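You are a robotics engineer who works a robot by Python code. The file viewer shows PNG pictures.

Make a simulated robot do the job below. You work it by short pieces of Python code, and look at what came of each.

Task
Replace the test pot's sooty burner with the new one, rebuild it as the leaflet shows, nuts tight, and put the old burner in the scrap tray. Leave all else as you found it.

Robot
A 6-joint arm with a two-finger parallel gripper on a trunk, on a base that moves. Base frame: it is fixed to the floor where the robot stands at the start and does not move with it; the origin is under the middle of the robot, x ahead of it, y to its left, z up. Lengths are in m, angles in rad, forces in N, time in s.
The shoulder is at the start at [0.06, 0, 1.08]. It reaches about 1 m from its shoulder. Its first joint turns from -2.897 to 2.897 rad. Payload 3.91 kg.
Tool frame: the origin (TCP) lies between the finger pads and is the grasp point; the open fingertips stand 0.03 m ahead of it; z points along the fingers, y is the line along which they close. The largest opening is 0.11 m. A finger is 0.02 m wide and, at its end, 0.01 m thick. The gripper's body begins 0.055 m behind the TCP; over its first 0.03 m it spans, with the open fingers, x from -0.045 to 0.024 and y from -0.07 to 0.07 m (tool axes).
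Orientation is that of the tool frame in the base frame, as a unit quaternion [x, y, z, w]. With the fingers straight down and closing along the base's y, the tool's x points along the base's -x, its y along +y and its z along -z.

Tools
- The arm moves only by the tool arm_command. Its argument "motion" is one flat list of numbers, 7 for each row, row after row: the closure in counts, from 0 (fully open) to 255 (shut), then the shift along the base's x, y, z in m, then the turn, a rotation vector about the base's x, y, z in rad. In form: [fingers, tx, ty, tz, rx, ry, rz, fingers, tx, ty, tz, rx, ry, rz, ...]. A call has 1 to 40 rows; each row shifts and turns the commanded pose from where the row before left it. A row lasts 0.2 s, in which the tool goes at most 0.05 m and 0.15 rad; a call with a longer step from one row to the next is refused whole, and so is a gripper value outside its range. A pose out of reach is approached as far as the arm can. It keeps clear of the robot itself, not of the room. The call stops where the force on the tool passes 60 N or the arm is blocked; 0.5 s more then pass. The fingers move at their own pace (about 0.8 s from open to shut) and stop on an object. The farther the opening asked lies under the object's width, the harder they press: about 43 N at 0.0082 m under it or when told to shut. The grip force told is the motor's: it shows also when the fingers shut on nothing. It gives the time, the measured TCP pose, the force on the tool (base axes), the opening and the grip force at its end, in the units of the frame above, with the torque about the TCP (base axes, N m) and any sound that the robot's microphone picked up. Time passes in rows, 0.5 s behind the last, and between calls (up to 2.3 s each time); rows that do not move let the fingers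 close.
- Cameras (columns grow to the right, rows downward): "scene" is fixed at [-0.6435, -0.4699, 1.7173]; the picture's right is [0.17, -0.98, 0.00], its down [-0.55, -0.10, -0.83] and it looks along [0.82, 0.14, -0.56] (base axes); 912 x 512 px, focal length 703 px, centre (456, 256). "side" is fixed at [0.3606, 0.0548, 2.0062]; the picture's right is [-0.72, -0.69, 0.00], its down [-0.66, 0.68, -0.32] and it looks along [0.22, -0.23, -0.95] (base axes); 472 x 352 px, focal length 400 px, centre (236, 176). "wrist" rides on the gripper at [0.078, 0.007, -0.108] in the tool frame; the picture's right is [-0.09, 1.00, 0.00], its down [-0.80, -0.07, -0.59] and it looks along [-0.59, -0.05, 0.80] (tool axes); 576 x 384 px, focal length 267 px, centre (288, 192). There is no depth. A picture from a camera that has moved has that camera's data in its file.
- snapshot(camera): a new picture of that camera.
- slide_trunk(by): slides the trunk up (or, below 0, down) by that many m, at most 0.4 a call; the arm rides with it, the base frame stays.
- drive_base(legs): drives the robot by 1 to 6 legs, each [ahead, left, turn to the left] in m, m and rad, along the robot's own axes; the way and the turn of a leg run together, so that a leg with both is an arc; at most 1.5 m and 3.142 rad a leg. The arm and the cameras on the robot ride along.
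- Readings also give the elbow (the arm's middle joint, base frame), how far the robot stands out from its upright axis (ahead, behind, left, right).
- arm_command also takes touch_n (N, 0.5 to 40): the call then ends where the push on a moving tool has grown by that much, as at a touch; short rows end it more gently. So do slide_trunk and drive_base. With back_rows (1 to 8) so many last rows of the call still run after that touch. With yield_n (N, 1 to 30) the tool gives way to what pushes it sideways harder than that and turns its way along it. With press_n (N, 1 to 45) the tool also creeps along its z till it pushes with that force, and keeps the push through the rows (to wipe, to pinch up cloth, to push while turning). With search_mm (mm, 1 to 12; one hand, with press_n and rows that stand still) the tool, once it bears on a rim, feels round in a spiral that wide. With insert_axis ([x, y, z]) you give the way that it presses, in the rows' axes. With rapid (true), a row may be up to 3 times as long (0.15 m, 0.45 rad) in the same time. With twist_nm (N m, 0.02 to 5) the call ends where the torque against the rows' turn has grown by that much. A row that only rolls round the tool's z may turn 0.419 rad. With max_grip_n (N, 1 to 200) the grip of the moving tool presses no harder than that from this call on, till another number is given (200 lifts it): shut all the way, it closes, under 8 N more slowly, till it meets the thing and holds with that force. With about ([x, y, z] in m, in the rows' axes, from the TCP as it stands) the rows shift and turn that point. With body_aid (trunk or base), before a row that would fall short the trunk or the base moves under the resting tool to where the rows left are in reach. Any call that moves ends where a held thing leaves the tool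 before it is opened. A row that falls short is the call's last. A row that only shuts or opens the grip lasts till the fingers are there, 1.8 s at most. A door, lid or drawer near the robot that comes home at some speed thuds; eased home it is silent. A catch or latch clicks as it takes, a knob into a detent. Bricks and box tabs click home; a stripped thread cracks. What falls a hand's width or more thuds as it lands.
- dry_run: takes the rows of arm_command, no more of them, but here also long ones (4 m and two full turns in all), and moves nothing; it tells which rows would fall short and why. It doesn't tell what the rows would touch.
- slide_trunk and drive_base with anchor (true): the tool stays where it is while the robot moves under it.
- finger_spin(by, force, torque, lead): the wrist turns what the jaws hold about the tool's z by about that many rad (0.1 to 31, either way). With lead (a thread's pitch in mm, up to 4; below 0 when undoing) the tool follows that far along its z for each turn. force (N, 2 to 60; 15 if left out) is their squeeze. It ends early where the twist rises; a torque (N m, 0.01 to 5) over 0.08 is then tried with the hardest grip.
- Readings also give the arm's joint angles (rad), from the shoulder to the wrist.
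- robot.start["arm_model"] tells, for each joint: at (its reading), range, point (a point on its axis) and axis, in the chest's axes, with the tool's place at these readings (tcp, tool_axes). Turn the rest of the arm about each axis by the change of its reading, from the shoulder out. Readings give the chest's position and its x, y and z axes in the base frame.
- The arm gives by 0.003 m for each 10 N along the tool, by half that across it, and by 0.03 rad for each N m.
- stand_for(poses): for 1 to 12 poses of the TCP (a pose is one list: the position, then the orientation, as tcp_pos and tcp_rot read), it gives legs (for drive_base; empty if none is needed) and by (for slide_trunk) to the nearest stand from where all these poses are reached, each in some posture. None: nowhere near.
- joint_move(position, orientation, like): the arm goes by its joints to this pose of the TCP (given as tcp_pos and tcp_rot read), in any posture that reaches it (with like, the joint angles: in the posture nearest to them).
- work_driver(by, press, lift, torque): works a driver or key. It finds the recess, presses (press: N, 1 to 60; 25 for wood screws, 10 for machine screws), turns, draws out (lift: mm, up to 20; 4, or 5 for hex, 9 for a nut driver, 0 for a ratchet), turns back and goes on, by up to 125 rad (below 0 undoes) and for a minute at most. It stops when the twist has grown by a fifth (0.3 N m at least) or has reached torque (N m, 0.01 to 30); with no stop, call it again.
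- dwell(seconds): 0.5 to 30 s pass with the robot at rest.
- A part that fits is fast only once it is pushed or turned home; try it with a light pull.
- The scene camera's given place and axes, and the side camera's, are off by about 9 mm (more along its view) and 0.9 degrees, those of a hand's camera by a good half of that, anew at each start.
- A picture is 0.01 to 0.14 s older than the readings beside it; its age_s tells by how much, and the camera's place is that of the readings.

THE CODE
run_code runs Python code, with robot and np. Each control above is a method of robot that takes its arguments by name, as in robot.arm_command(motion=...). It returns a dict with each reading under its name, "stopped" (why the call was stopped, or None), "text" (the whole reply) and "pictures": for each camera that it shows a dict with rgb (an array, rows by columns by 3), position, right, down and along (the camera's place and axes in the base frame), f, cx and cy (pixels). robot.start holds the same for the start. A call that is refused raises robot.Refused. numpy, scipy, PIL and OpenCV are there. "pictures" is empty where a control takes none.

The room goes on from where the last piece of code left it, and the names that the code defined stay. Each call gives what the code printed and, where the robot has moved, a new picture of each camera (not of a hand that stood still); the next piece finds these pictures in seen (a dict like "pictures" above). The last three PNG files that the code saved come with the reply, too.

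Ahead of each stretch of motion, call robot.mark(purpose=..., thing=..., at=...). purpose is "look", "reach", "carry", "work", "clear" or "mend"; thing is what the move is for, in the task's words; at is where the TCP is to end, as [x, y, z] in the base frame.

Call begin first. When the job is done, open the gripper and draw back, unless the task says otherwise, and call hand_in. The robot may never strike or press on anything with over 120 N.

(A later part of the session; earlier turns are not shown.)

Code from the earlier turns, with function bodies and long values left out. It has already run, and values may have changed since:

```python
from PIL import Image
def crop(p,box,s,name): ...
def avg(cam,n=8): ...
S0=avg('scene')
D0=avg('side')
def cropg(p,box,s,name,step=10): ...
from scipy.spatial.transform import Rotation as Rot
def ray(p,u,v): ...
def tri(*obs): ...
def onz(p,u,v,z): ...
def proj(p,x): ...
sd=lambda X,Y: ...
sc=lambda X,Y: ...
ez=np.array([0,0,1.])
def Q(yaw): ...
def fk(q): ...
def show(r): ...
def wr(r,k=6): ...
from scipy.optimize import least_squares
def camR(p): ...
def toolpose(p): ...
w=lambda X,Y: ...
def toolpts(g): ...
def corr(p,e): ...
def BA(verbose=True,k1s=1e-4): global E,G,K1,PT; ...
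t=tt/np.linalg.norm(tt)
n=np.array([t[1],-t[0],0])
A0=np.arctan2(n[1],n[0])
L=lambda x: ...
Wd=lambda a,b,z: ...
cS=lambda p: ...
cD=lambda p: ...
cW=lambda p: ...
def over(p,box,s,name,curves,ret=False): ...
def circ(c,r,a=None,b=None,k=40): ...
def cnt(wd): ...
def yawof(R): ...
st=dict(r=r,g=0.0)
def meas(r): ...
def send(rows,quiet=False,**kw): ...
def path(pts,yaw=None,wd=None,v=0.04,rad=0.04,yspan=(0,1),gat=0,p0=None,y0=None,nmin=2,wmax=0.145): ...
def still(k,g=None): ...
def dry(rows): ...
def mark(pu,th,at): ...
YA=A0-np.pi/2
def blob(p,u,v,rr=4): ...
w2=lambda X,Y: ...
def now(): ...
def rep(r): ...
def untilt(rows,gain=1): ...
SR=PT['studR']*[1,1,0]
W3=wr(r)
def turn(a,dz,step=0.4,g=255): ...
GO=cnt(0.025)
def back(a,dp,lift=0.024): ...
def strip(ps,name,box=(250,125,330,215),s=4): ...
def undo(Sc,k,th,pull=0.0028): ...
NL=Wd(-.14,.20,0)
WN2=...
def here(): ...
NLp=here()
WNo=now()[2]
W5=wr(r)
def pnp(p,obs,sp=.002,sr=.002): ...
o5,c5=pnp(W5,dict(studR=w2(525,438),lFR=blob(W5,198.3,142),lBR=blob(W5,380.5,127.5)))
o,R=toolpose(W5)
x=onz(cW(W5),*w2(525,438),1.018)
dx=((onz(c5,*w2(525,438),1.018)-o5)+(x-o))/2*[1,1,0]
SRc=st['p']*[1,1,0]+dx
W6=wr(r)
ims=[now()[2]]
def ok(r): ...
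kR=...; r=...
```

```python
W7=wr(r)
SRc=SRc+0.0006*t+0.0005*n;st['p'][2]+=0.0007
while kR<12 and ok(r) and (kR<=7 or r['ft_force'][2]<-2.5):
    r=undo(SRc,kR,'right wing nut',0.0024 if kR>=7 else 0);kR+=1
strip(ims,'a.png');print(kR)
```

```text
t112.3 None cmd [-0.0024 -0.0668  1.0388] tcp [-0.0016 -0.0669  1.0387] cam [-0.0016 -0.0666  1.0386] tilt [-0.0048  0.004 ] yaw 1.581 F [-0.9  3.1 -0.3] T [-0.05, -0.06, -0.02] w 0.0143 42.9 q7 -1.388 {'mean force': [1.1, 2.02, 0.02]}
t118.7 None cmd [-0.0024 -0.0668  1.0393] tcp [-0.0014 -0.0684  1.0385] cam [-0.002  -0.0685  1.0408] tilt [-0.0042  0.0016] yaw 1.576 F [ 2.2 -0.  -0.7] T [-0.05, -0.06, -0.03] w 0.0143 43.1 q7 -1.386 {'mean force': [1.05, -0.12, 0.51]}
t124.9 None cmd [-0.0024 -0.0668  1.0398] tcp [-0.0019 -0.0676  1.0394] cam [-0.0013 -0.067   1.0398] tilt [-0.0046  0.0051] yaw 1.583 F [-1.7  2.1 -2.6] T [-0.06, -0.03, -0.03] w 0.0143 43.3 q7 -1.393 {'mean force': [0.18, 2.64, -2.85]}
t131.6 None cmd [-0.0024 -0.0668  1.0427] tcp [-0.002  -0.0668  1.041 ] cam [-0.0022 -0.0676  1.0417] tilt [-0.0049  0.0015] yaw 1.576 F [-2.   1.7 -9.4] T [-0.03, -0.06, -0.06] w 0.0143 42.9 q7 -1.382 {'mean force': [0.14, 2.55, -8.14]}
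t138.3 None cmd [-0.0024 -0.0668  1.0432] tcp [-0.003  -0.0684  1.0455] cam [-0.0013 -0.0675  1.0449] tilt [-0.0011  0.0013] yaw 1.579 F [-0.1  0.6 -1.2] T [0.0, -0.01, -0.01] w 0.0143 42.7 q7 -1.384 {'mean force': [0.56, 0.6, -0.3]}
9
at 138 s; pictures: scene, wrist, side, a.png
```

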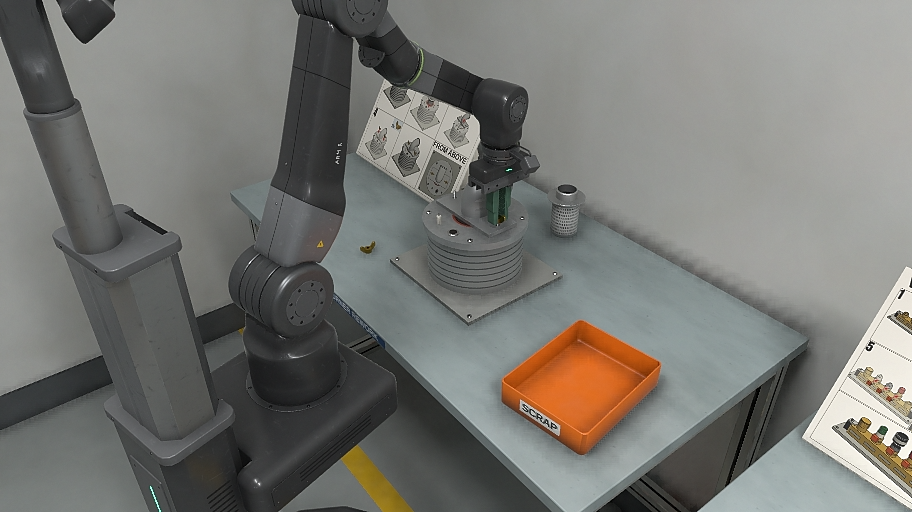

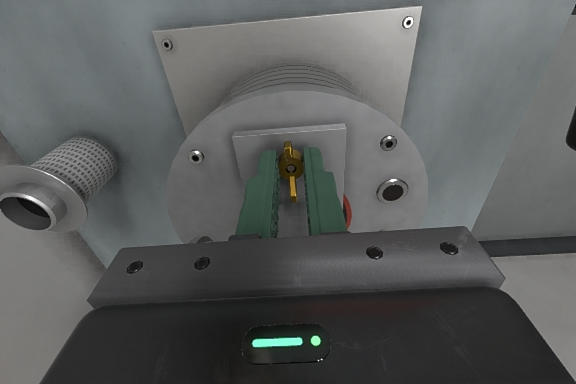

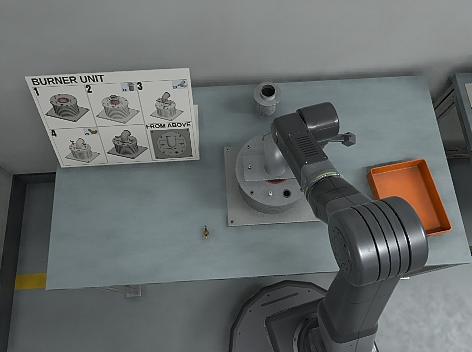

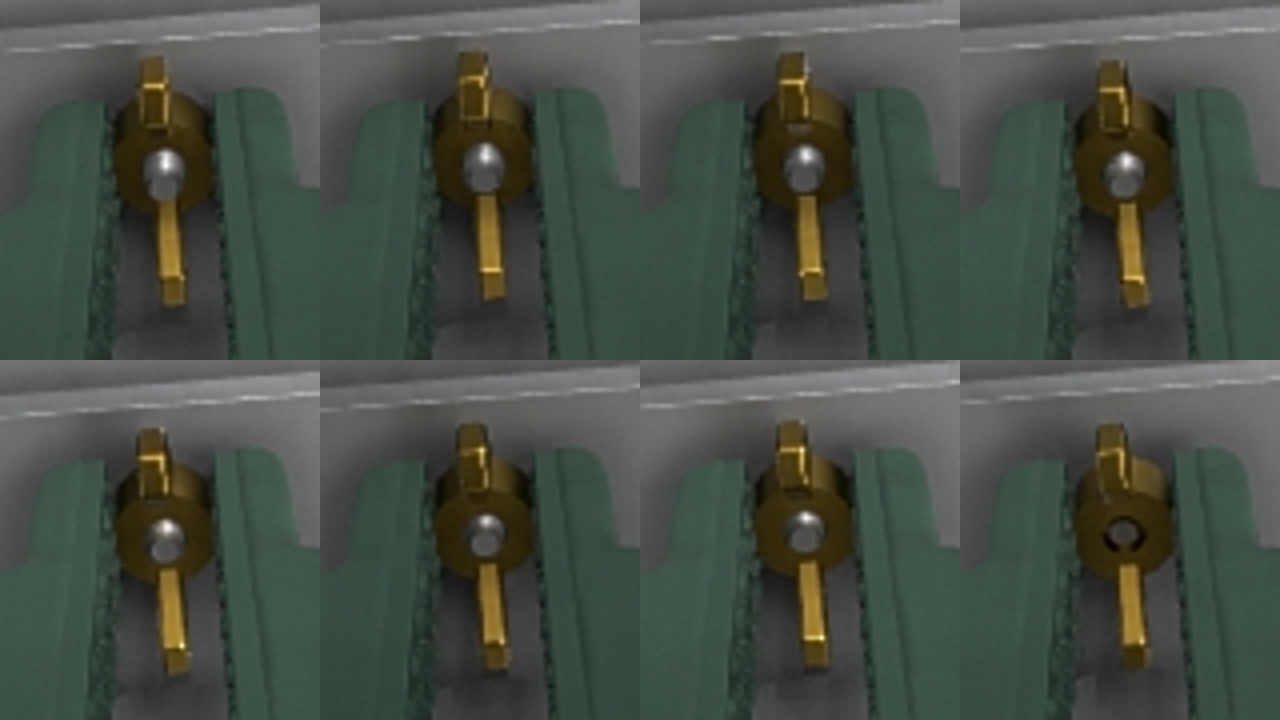

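```python
S,D=cS(S0),cD(D0)
TR=[]
for a,b in [((501,379),(391,243)),((583,436),(452,231)),((662,362),(424,158)),((581,320),(367,168))]:
    x,e=tri((S,*a),(D,*b));TR.append(x);print(L(x),e)
NR=Wd(-.125,-.20,0);st['p'][2]+=0.001
mark('carry','right wing nut',NR+.892*ez)
r=send(path([st['p']+0.012*ez],v=0.005),touch_n=8)
if not r['stopped']:
    rows=untilt(path([SRc+1.09*ez,NR+1.08*ez,NR+.902*ez],A0,rad=0.06,yspan=(0.05,.8)),.6)
    d=robot.dry_run(motion=np.array(rows).ravel().tolist())['text'];print(d)
    if 'every row' in d:
        r=send(rows)
        r=send(path([NR+.886*ez],v=0.002),touch_n=2.5)
        WN3=wr(r);strip([WN2,WN3],'a.png',s=6)
```

```text
[-0.2049 -0.3129  0.9042] [0.0045, 0.0045]
[-0.1871 -0.4838  0.9102] [0.0004, 0.0004]
[ 0.0331 -0.4536  0.9106] [0.0001, 0.0001]
[ 0.0168 -0.2844  0.8994] [0.0006, 0.0006]
t139.6 None cmd [-0.0024 -0.0668  1.0562] tcp [-0.0022 -0.0667  1.0559] cam [-0.0008 -0.0677  1.0565] tilt [-0.0037  0.0012] yaw 1.578 F [ 0.6  0.3 -0.1] T [0.01, -0.01, -0.03] w 0.0143 42.8 q7 -1.379 {}
every row is in reach
t143.4 None cmd [-0.125 -0.2    0.902] tcp [-0.1243 -0.2027  0.9023] cam [-0.1249 -0.2019  0.9032] tilt [0.0028 0.0027] yaw 0.008 F [0.7 0.6 0.9] T [0.01, 0.0, -0.02] w 0.0143 43.1 q7 -0.148 {}
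t145.6 stopped in row 8: the force on the tool changed by as much as was asked; the commanded pose now lies on the row's line, as far along as the tool got cmd [-0.1234 -0.2019  0.8926] tcp [-0.1234 -0.2019  0.8926] cam [-0.1238 -0.2026  0.892 ] tilt [0.0029 0.0017] yaw 0.010 F [0.2 0.7 0.5] T [-0.01, -0.02, -0.01] w 0.0143 42.8 q7 -0.15 {'stopped in row 8': "the force on the tool changed by as much as was asked; the commanded pose now lies on the row's line, as far along as the tool got"}
at 146 s; pictures: scene, wrist, side, a.png
```

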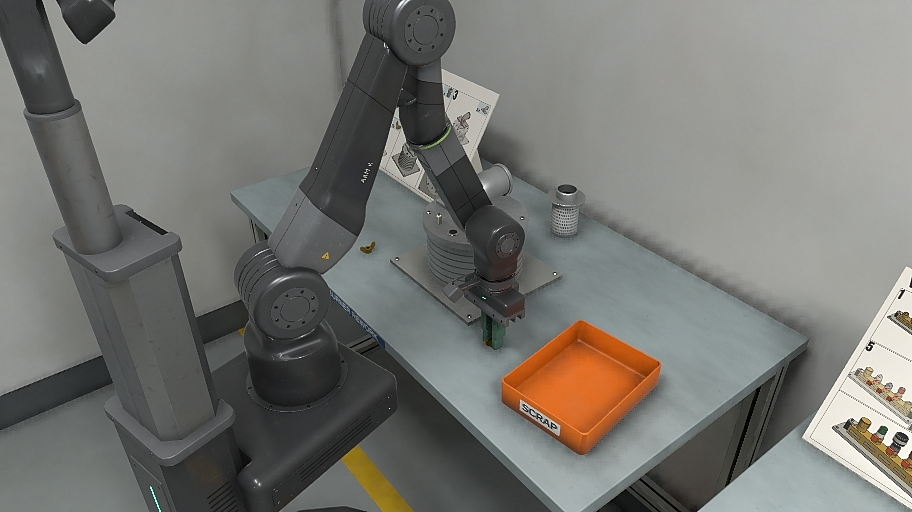

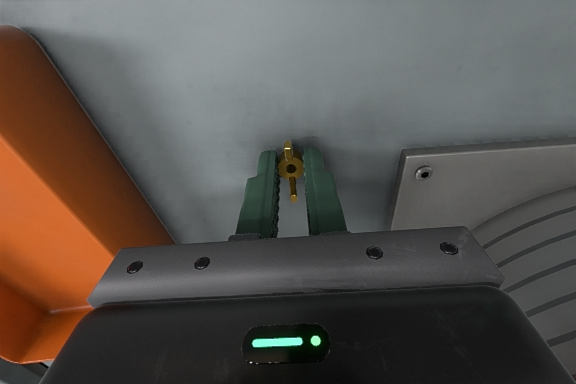

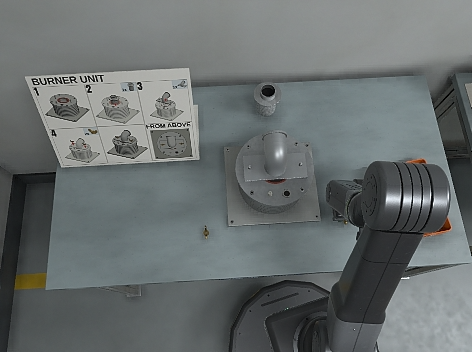

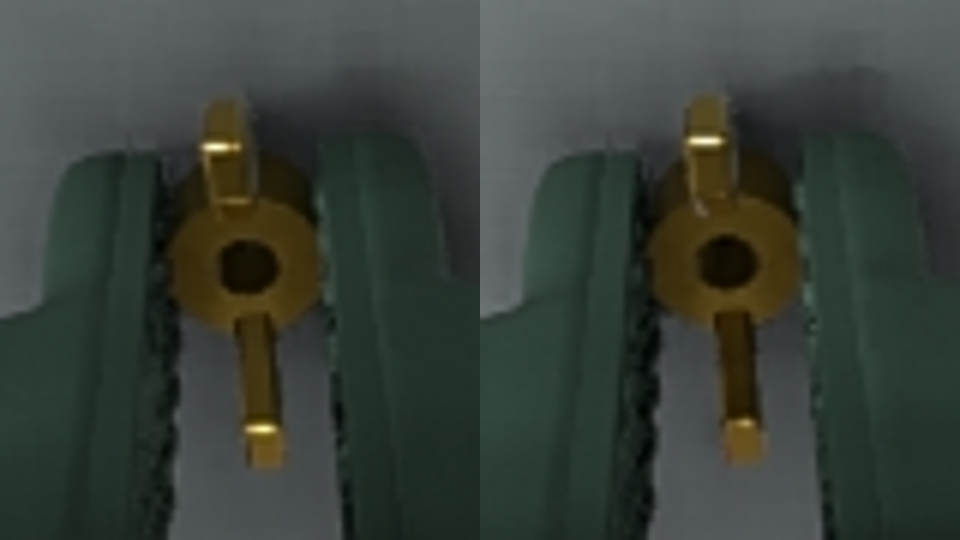

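```python
NRp=here();st['p']=NRp.copy()
mark('clear','right wing nut',NRp+.05*ez)
r=send(still(1,GO),quiet=True);WNoR=now()[2]
GE=Wd(.008,.0003,1.044)
mark('reach','elbow',GE)
r=send(path([NRp*[1,1,0]+1.14*ez,GE*[1,1,0]+1.17*ez,GE],A0,wd=0.078,gat=0.15,rad=0.06,yspan=(0.12,.85)))
W8=wr(r);cropg(W8,(140,60,440,260),4,'a.png',20);cropg(avg('scene'),(400,100,540,260),6,'b.png')
```

```text
t151.6 None cmd [0.008  0.0003 1.044 ] tcp [0.0071 0.0016 1.0441] cam [0.0073 0.0022 1.0443] tilt [ 0.0059 -0.0036] yaw -0.009 F [ 1.3 -0.1  0.7] T [0.03, -0.02, 0.02] w 0.0774 0.1 q7 0.349 {}
at 152 s; pictures: scene, wrist, side, a.png, b.png
```

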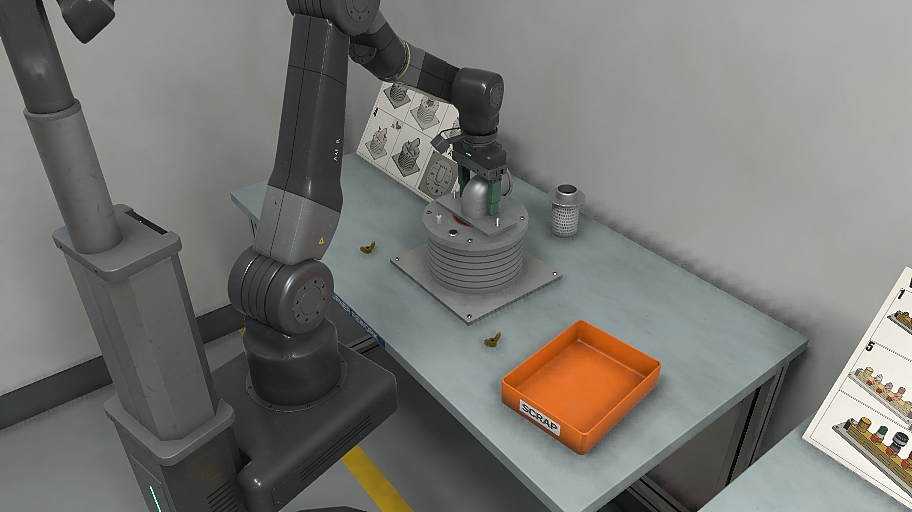

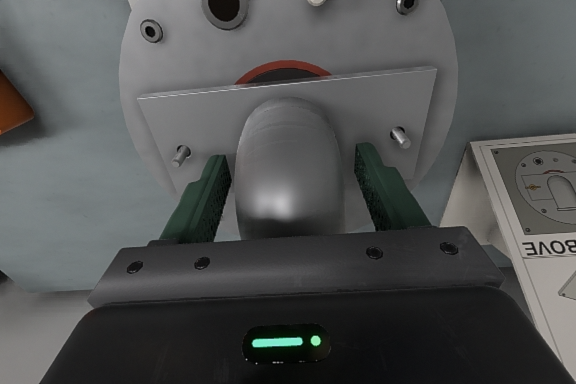

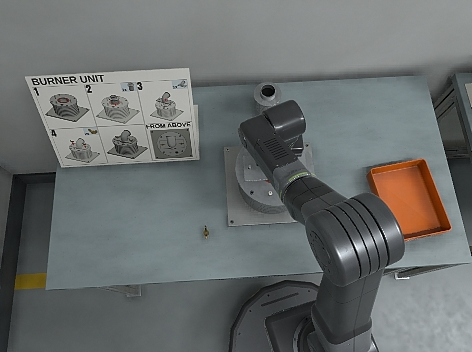

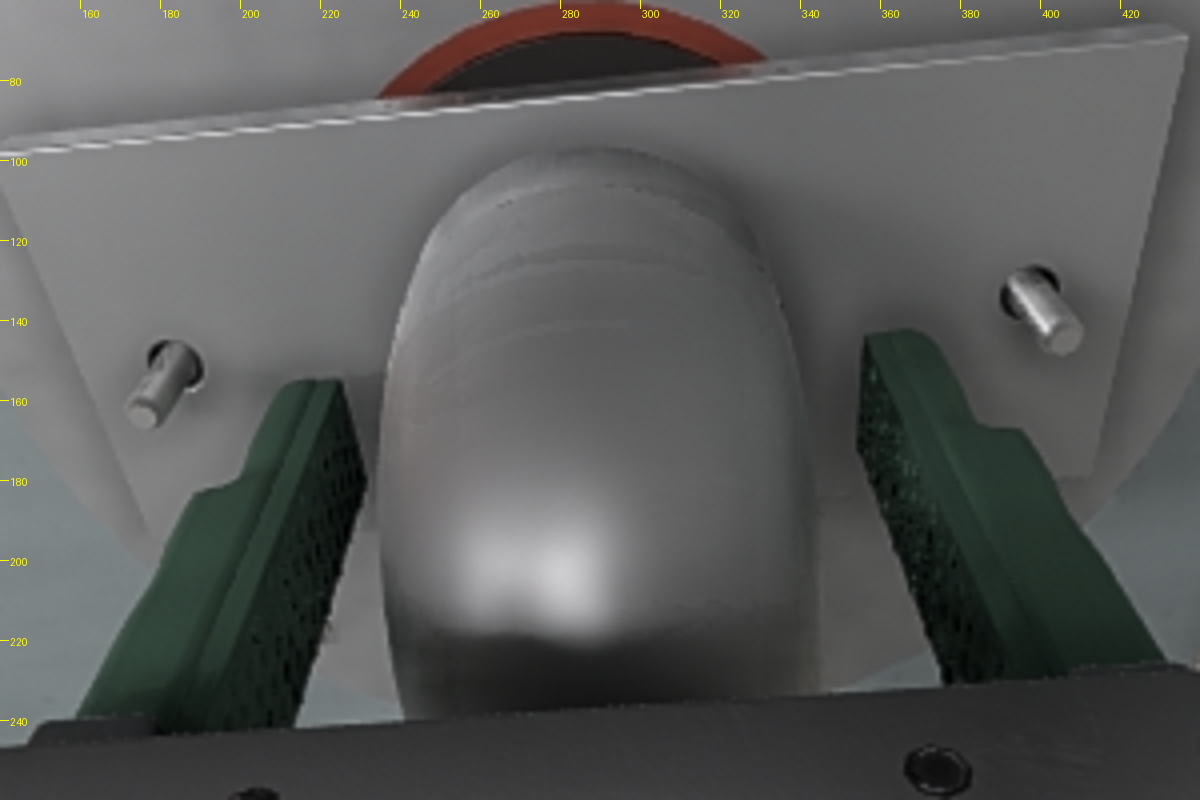

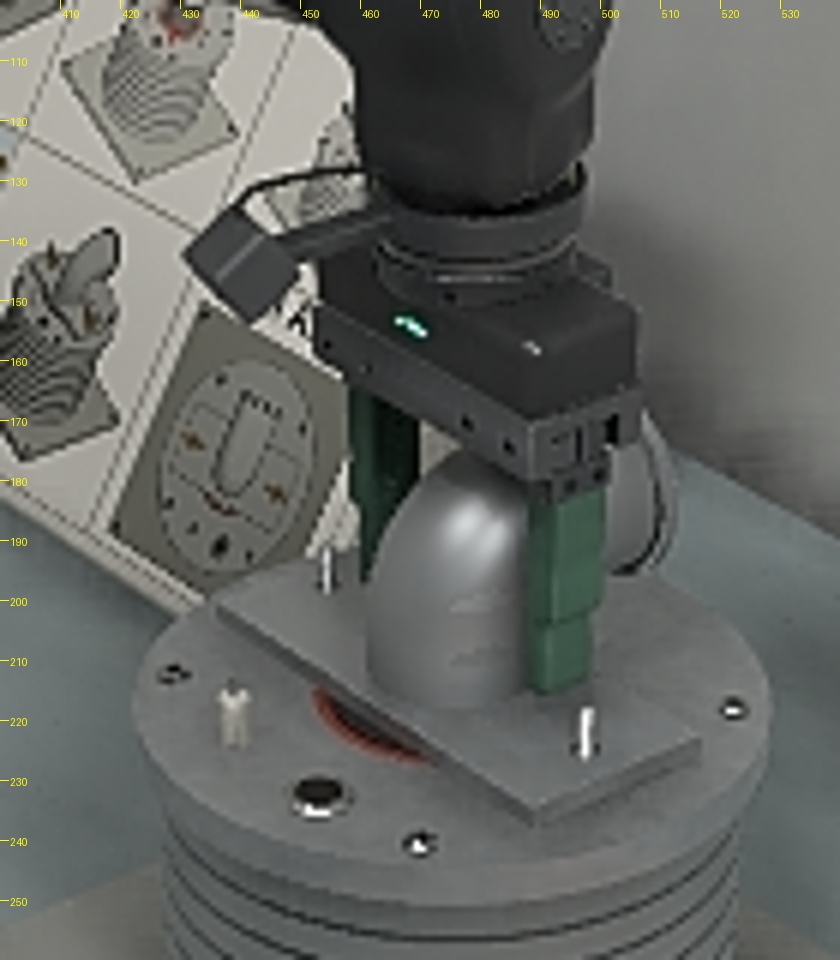

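```python
w8=lambda X,Y:(140+X/4,60+Y/4)
o8,c8=pnp(W8,dict(studR=w8(143,416),studL=w8(1065,339),lFR=blob(W8,150.5,31.5),pFL=w8(1187,37)))
a=onz(cW(W8),*w8(143,416),1.018);b=onz(cW(W8),*w8(1065,339),1.018);o,R=toolpose(W8);print(L(o8),L(a),L(b),R.T@(a-o),R.T@(b-o))
dy=((a+b)/2-o)@t
rows=untilt([[cnt(.066),*(dy*t),0,0,0.007]],.6)+still(1,255)
r=send(rows);W9=wr(r);GEp=here();GEc=st['p'].copy()
EB=Wd(-.03,.29,0)
mark('carry','elbow',EB+.906*ez)
r=send(path([st['p']+0.036*ez],v=0.005)+still(2),touch_n=15)
W10=wr(r);strip([W9,W10],'a.png',(120,0,460,240),2);cropg(avg('scene'),(400,100,540,260),6,'b.png')
```

```text
pnp [ 0.0005 -0.0006 -0.0015  0.0014 -0.001  -0.0005] [-0.5  0.2 -1.7 -0.5  0.5  0.3  1.6  0. ]
[0.0081 0.0021 1.0428] [-0.0005 -0.0679  1.018 ] [-0.0007  0.0699  1.018 ] [ 0.0075 -0.0701  0.0265] [0.0086 0.0677 0.026 ]
t152.6 None cmd [ 0.008  -0.0009  1.044 ] tcp [ 0.0074 -0.0009  1.044 ] cam [ 0.0077 -0.0005  1.0441] tilt [-0.0043 -0.0022] yaw 0.004 F [-0.4 -0.1  0.3] T [-0.04, -0.05, 0.04] w 0.0576 42.7 q7 0.332 {}
t155.2 None cmd [ 0.008  -0.0009  1.08  ] tcp [0.0082 0.0011 1.0782] cam [0.0089 0.0003 1.0791] tilt [-0.0071 -0.0005] yaw 0.004 F [-0.8 -0.3 -3.2] T [0.03, 0.01, 0.0] w 0.0576 42.8 q7 0.332 {'mean force': [0.16, 0.27, -3.12]}
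at 155 s; pictures: scene, wrist, side, a.png, b.png
```

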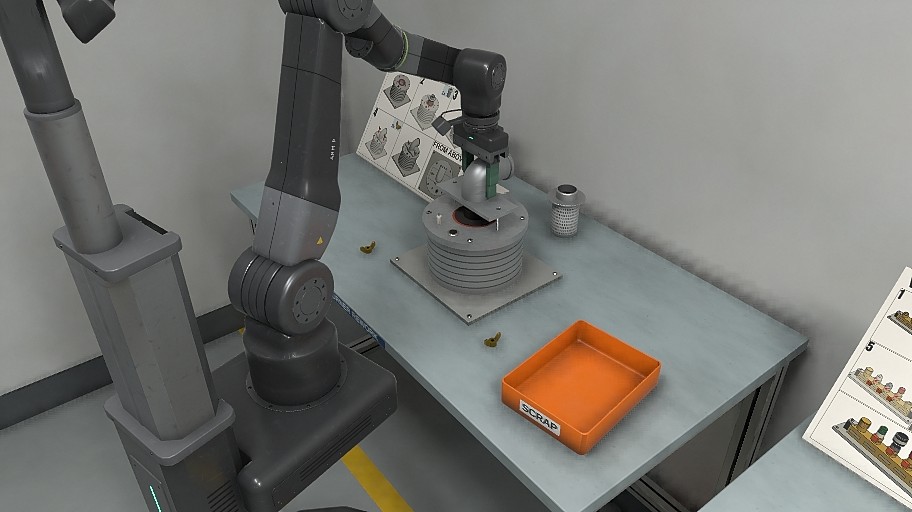

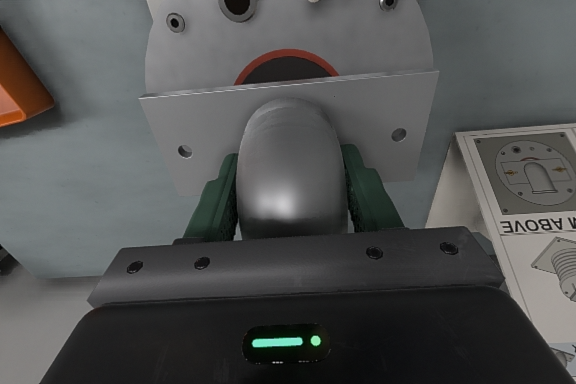

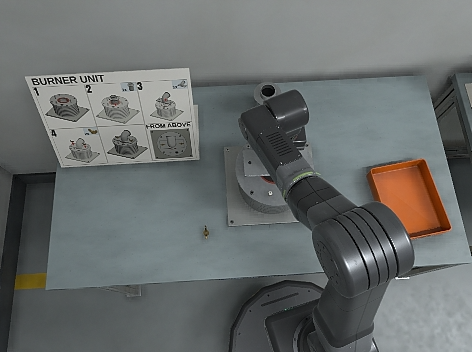

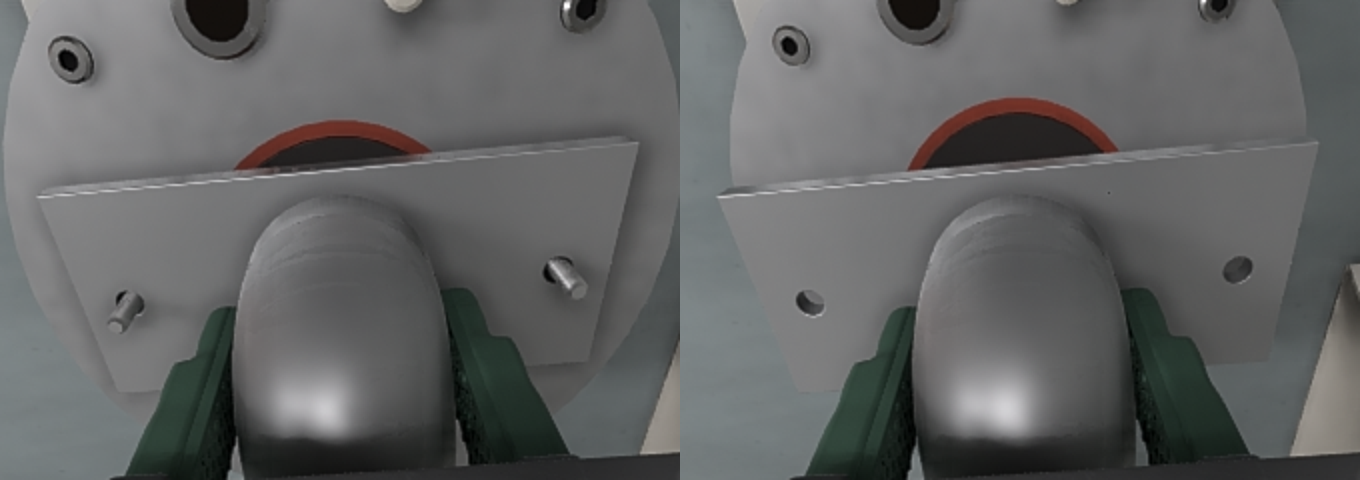

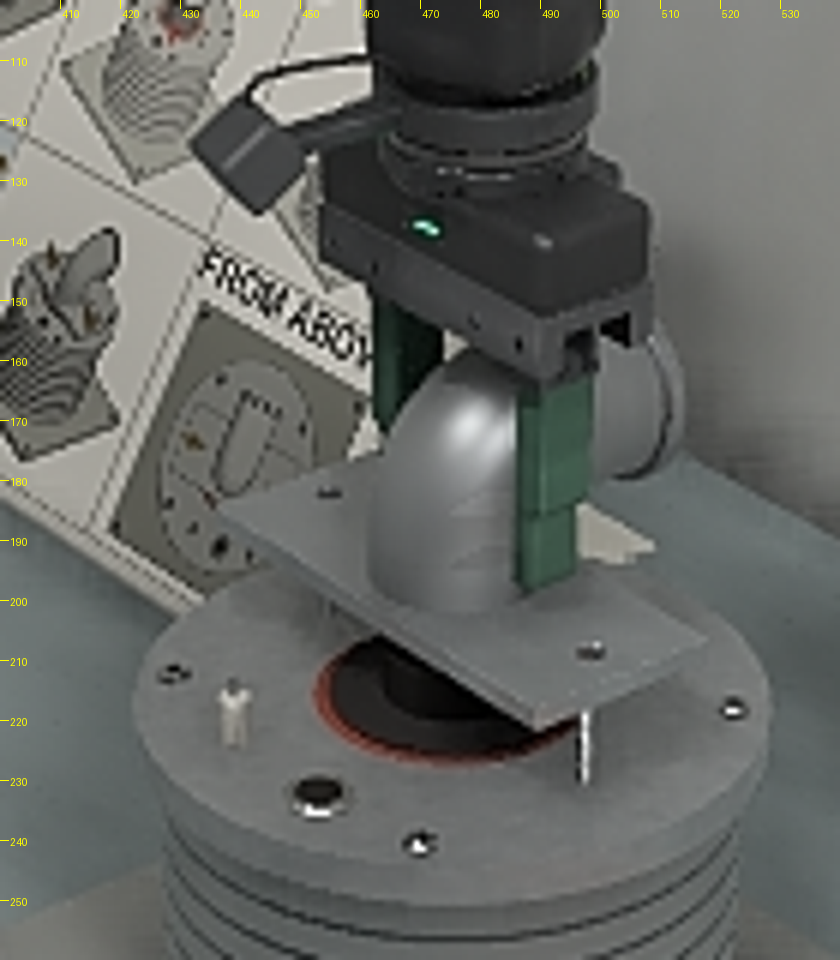

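```python
a,b=L(onz(D,61,167.5,.86)),L(onz(D,199,160,.86));print(a,b);assert min(a[0],b[0])>0.06
EB=Wd(-.03,.265,0)
mark('carry','elbow',EB+.906*ez)
r=send(untilt(path([GE*[1,1,0]+1.11*ez,EB+1.11*ez,EB+.917*ez],rad=0.05),.4))
r=send(path([EB+.898*ez],v=0.0025),touch_n=4)
W11=wr(r);strip([W10,W11],'a.png',(120,0,460,240),2)
```

```text
[0.0906 0.6371 0.86  ] [0.0888 0.2142 0.86  ]
t158.6 None cmd [-0.03   0.265  0.917] tcp [-0.0327  0.2679  0.9142] cam [-0.0312  0.2669  0.9151] tilt [-0.0014  0.003 ] yaw 0.002 F [-0.4 -0.1 -2.7] T [-0.01, 0.04, 0.0] w 0.0576 43.1 q7 0.815 {}
t160.5 stopped in row 7: the force on the tool changed by as much as was asked; the commanded pose now lies on the row's line, as far along as the tool got cmd [-0.031   0.2665  0.9076] tcp [-0.031   0.2665  0.9076] cam [-0.03    0.2675  0.9066] tilt [-0.0005  0.0016] yaw 0.002 F [ 0.9  0.7 -2.2] T [-0.03, 0.05, 0.02] w 0.0576 43.1 q7 0.813 {'stopped in row 7': "the force on the tool changed by as much as was asked; the commanded pose now lies on the row's line, as far along as the tool got"}
at 161 s; pictures: scene, wrist, side, a.png
```

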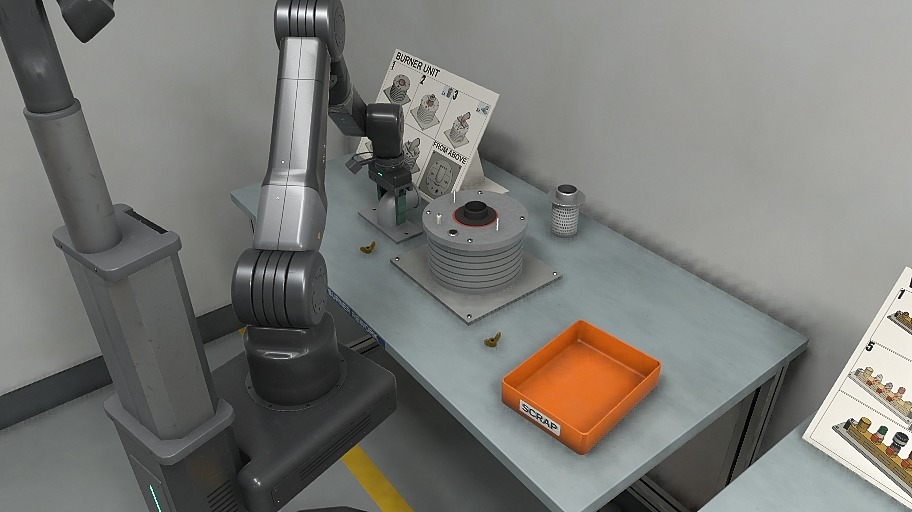

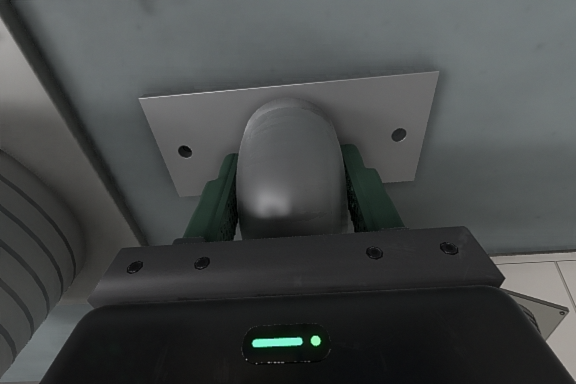

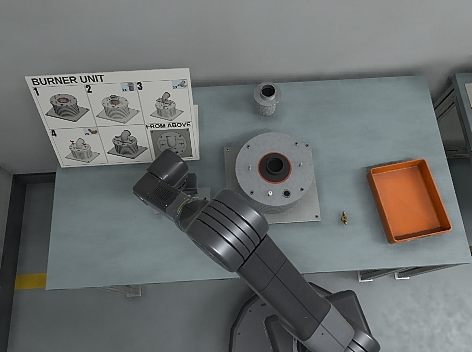

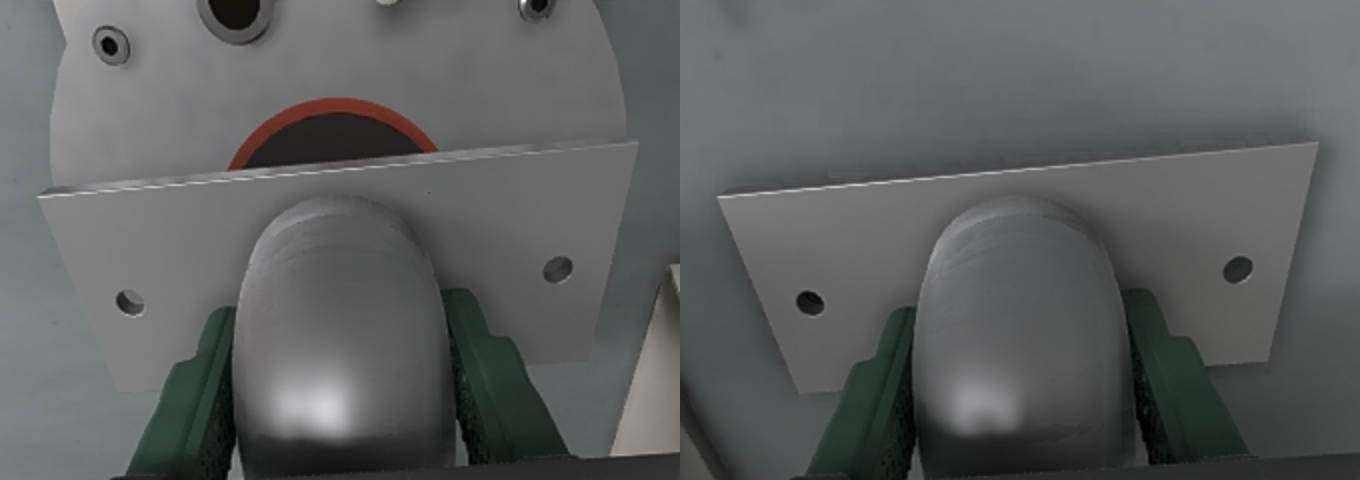

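```python
S3,D3=avg('scene'),avg('side')
PC=(PT['studL']+PT['studR'])/2*[1,1,0]
cur=[circ(PC+1.018*ez,.023),circ(PC+.998*ez,.04)]
im=Image.new('RGB',(1200,600));im.paste(over(cS(S3),(440,180,515,255),8,'',cur,True),(0,0));im.paste(over(cD(D3),(245,138,305,198),10,'',cur,True),(600,0));im.save('b.png')
EBp=here();st['p']=EBp.copy();st['yaw']=A0+0.002
mark('clear','elbow',EBp+.1*ez)
r=send(still(1,cnt(.074)),quiet=True);WEo=wr(r)
mark('reach','sooty burner',PC+1.032*ez)
r=send(path([EBp*[1,1,0]+1.11*ez,PC+1.11*ez,PC+1.06*ez],A0,rad=0.05))
W12=wr(r);over(cW(W12),(160,40,420,240),4,'a.png',cur)
```

```text
t164.6 None cmd [-0.0008  0.0004  1.06  ] tcp [-0.0006 -0.001   1.0584] cam [-0.0015 -0.0006  1.0594] tilt [-0.0029  0.0009] yaw 0.004 F [ 0.4  0.5 -1. ] T [0.03, 0.0, -0.02] w 0.0737 0.0 q7 0.335 {}
at 165 s; pictures: scene, wrist, side, b.png, a.png
```

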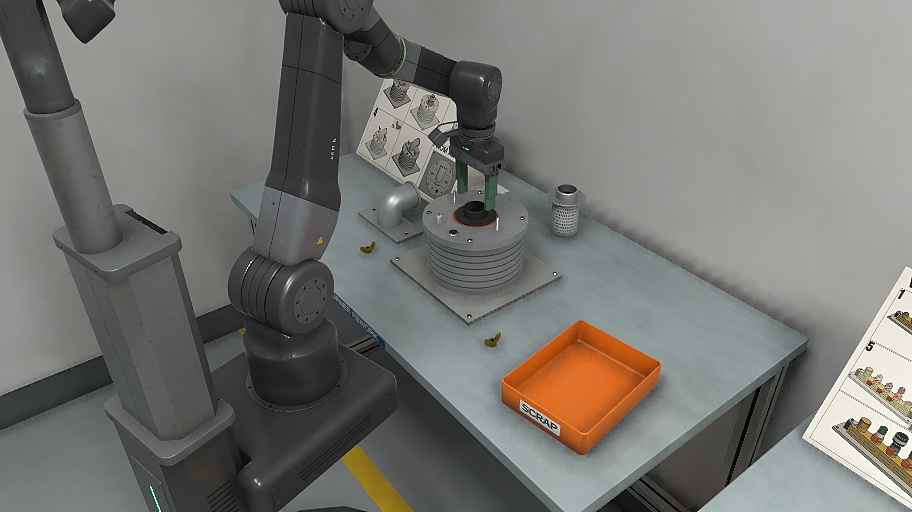

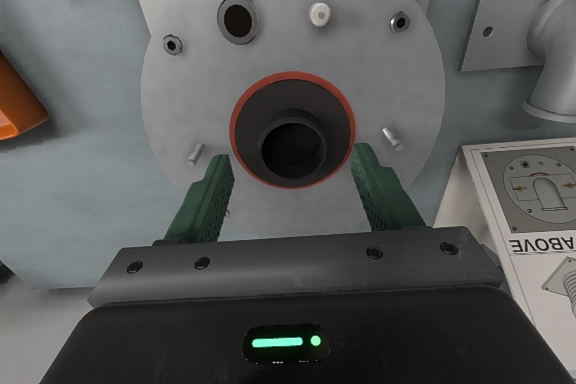

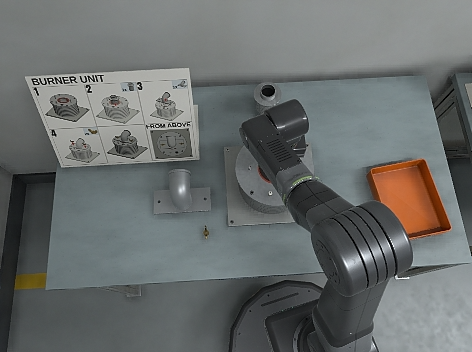

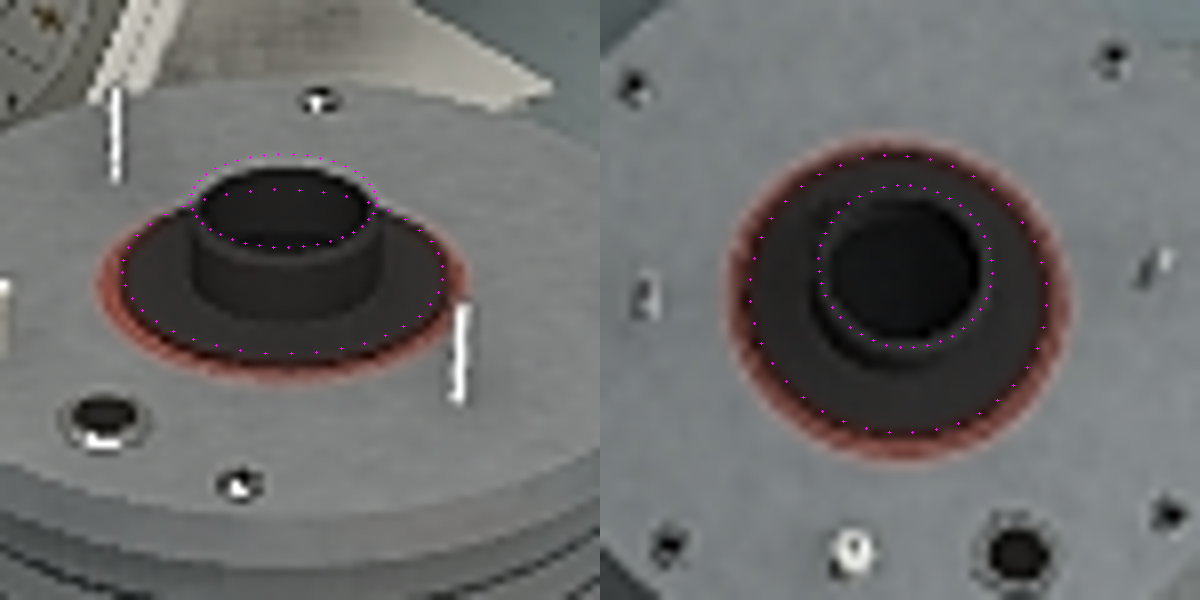

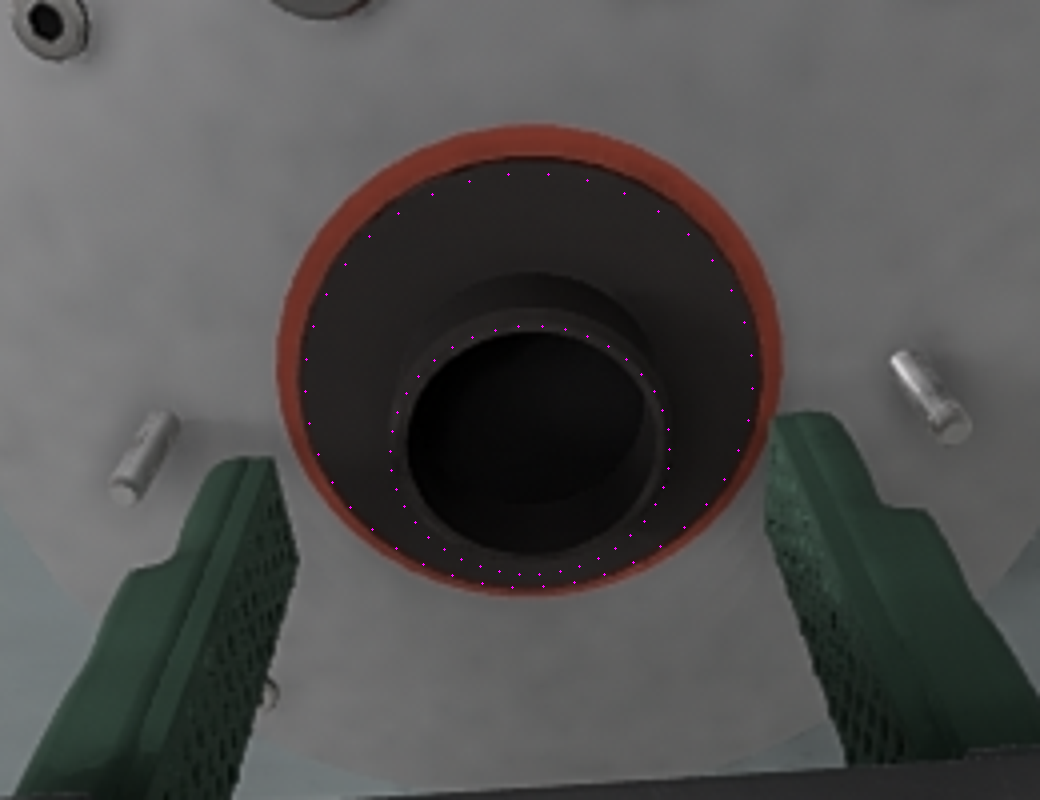

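```python
st['p']=here()
PCc=Wd(-.0015,.0003,0)
r=send(untilt(path([PCc+1.0305*ez],wd=.062,v=.012),.5)+still(1,255));W13=wr(r);OBp=here()
TC=np.mean(TR,0)*[1,1,0];print(L(TC))
mark('carry','sooty burner',TC+.99*ez)
r=send(path([st['p']+0.025*ez],v=0.005)+still(2),touch_n=18)
W14=wr(r);strip([W13,W14],'a.png',(120,0,460,240),2);cropg(avg('scene'),(400,100,540,260),6,'b.png')
```

```text
t167.2 None cmd [-0.0015  0.0003  1.0305] tcp [-0.0021  0.0002  1.0319] cam [-0.0012  0.0003  1.0315] tilt [0.005 0.002] yaw 0.004 F [ 1.  -1.4  3.1] T [0.05, -0.09, -0.02] w 0.0473 43.4 q7 0.34 {}
[-0.0855 -0.3837  0.    ]
t169.4 None cmd [-0.0015  0.0003  1.0555] tcp [-0.0013 -0.0005  1.0557] cam [-0.0013  0.0007  1.0549] tilt [0.0004 0.0021] yaw 0.006 F [-1.3  0.1 -2.8] T [0.08, 0.07, -0.01] w 0.0473 43.4 q7 0.339 {'mean force': [-0.58, 0.77, -2.57]}
at 169 s; pictures: scene, wrist, side, a.png, b.png
```

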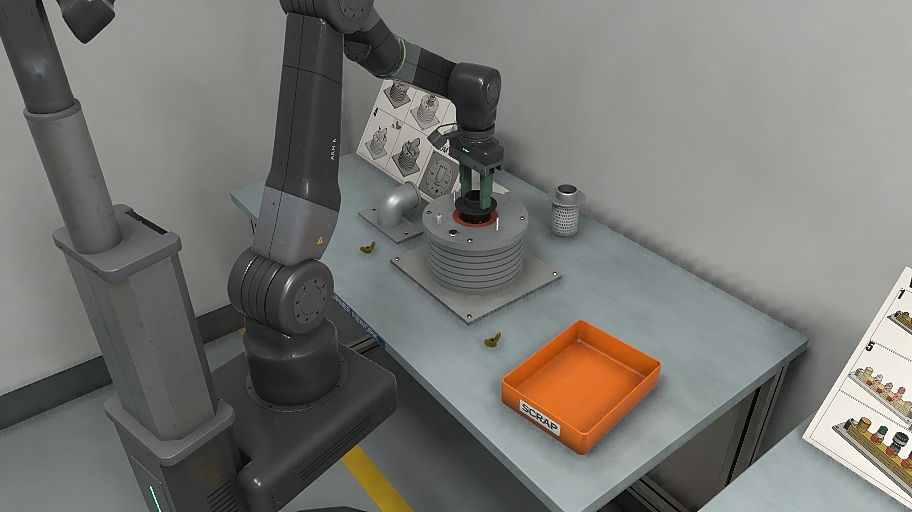

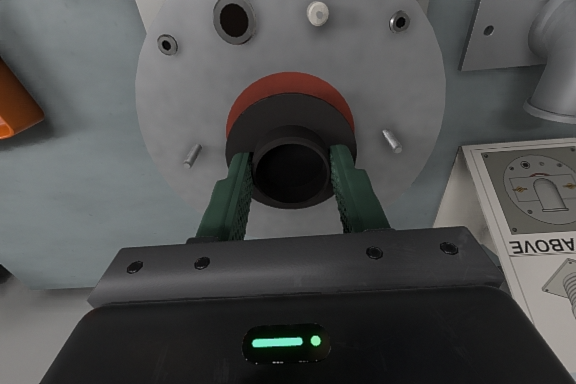

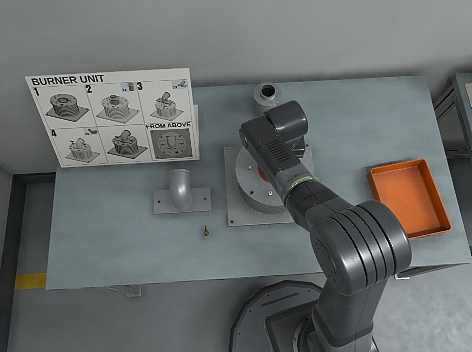

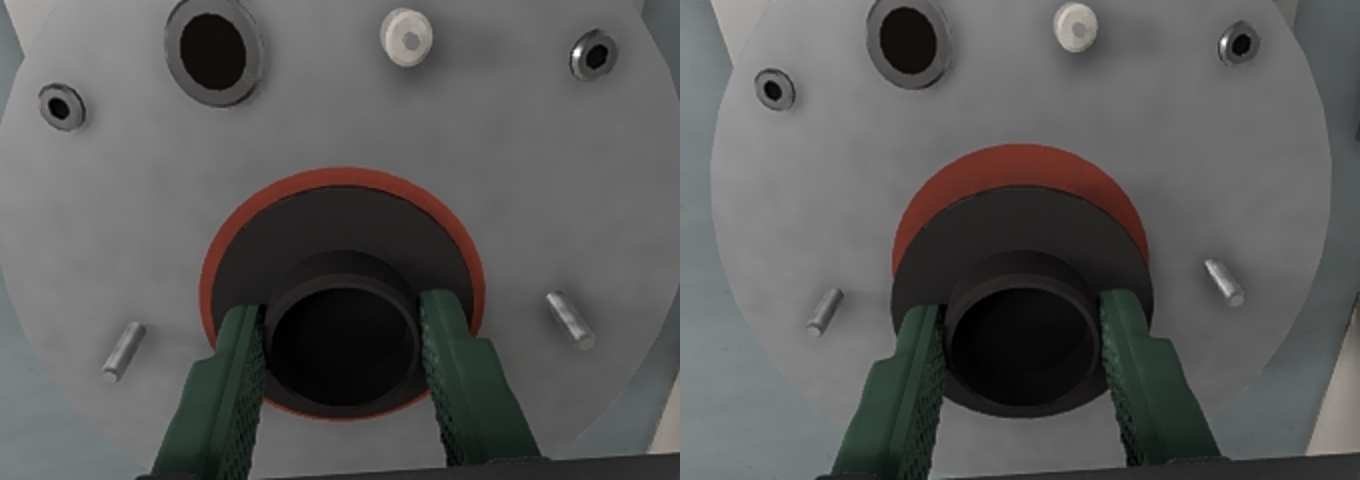

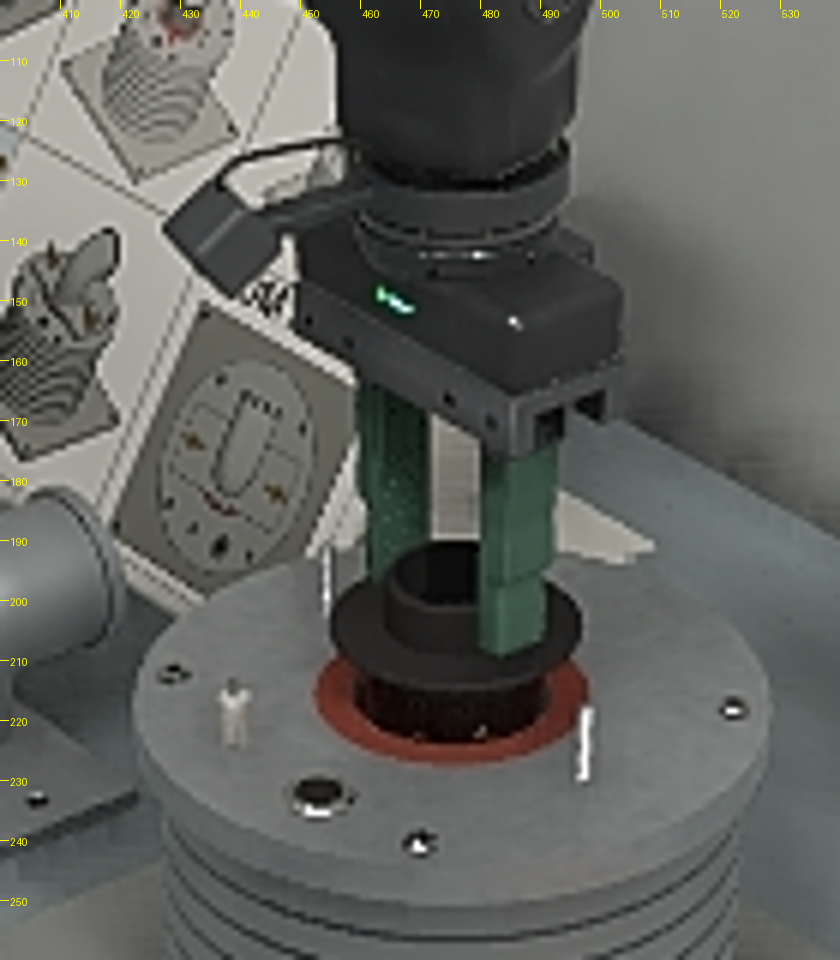

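```python
up=[[255,0,0,d,0,0,0] for d in (.005,.009,.012,.012,.012,.012,.012,.012)]
p1=st['p']+sum(x[3] for x in up)*ez
YT=A0-0.12
rows=up+path([PCc+1.195*ez,TC+1.18*ez,TC+1.002*ez],YT,rad=0.06,p0=p1,yspan=(.15,.8))
dry(rows)
r=send(rows)
r=send(path([TC+.978*ez],v=0.003),touch_n=4)
W15=wr(r);strip([W14,W15],'a.png',(120,0,460,240),2);S4=avg('scene');D4=avg('side');cropg(D4,(215,75,335,215),7,'b.png')
```

```text
25 every row is in reach
t175.3 None cmd [-0.0855 -0.3837  1.002 ] tcp [-0.0846 -0.3837  1.0033] cam [-0.0841 -0.3841  1.004 ] tilt [ 0.0086 -0.0012] yaw -0.115 F [ 0.3  1.3 -2.7] T [-0.02, 0.02, -0.01] w 0.0473 42.9 q7 -0.412 {}
t177.3 stopped in row 8: the force on the tool changed by as much as was asked; the commanded pose now lies on the row's line, as far along as the tool got cmd [-0.0852 -0.3838  0.9903] tcp [-0.0852 -0.3838  0.9903] cam [-0.0859 -0.3836  0.992 ] tilt [ 0.0081 -0.0008] yaw -0.115 F [ 0.5 -0.5 -1. ] T [-0.01, 0.01, 0.01] w 0.0473 43.4 q7 -0.412 {'stopped in row 8': "the force on the tool changed by as much as was asked; the commanded pose now lies on the row's line, as far along as the tool got"}
at 177 s; pictures: scene, wrist, side, a.png, b.png
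```

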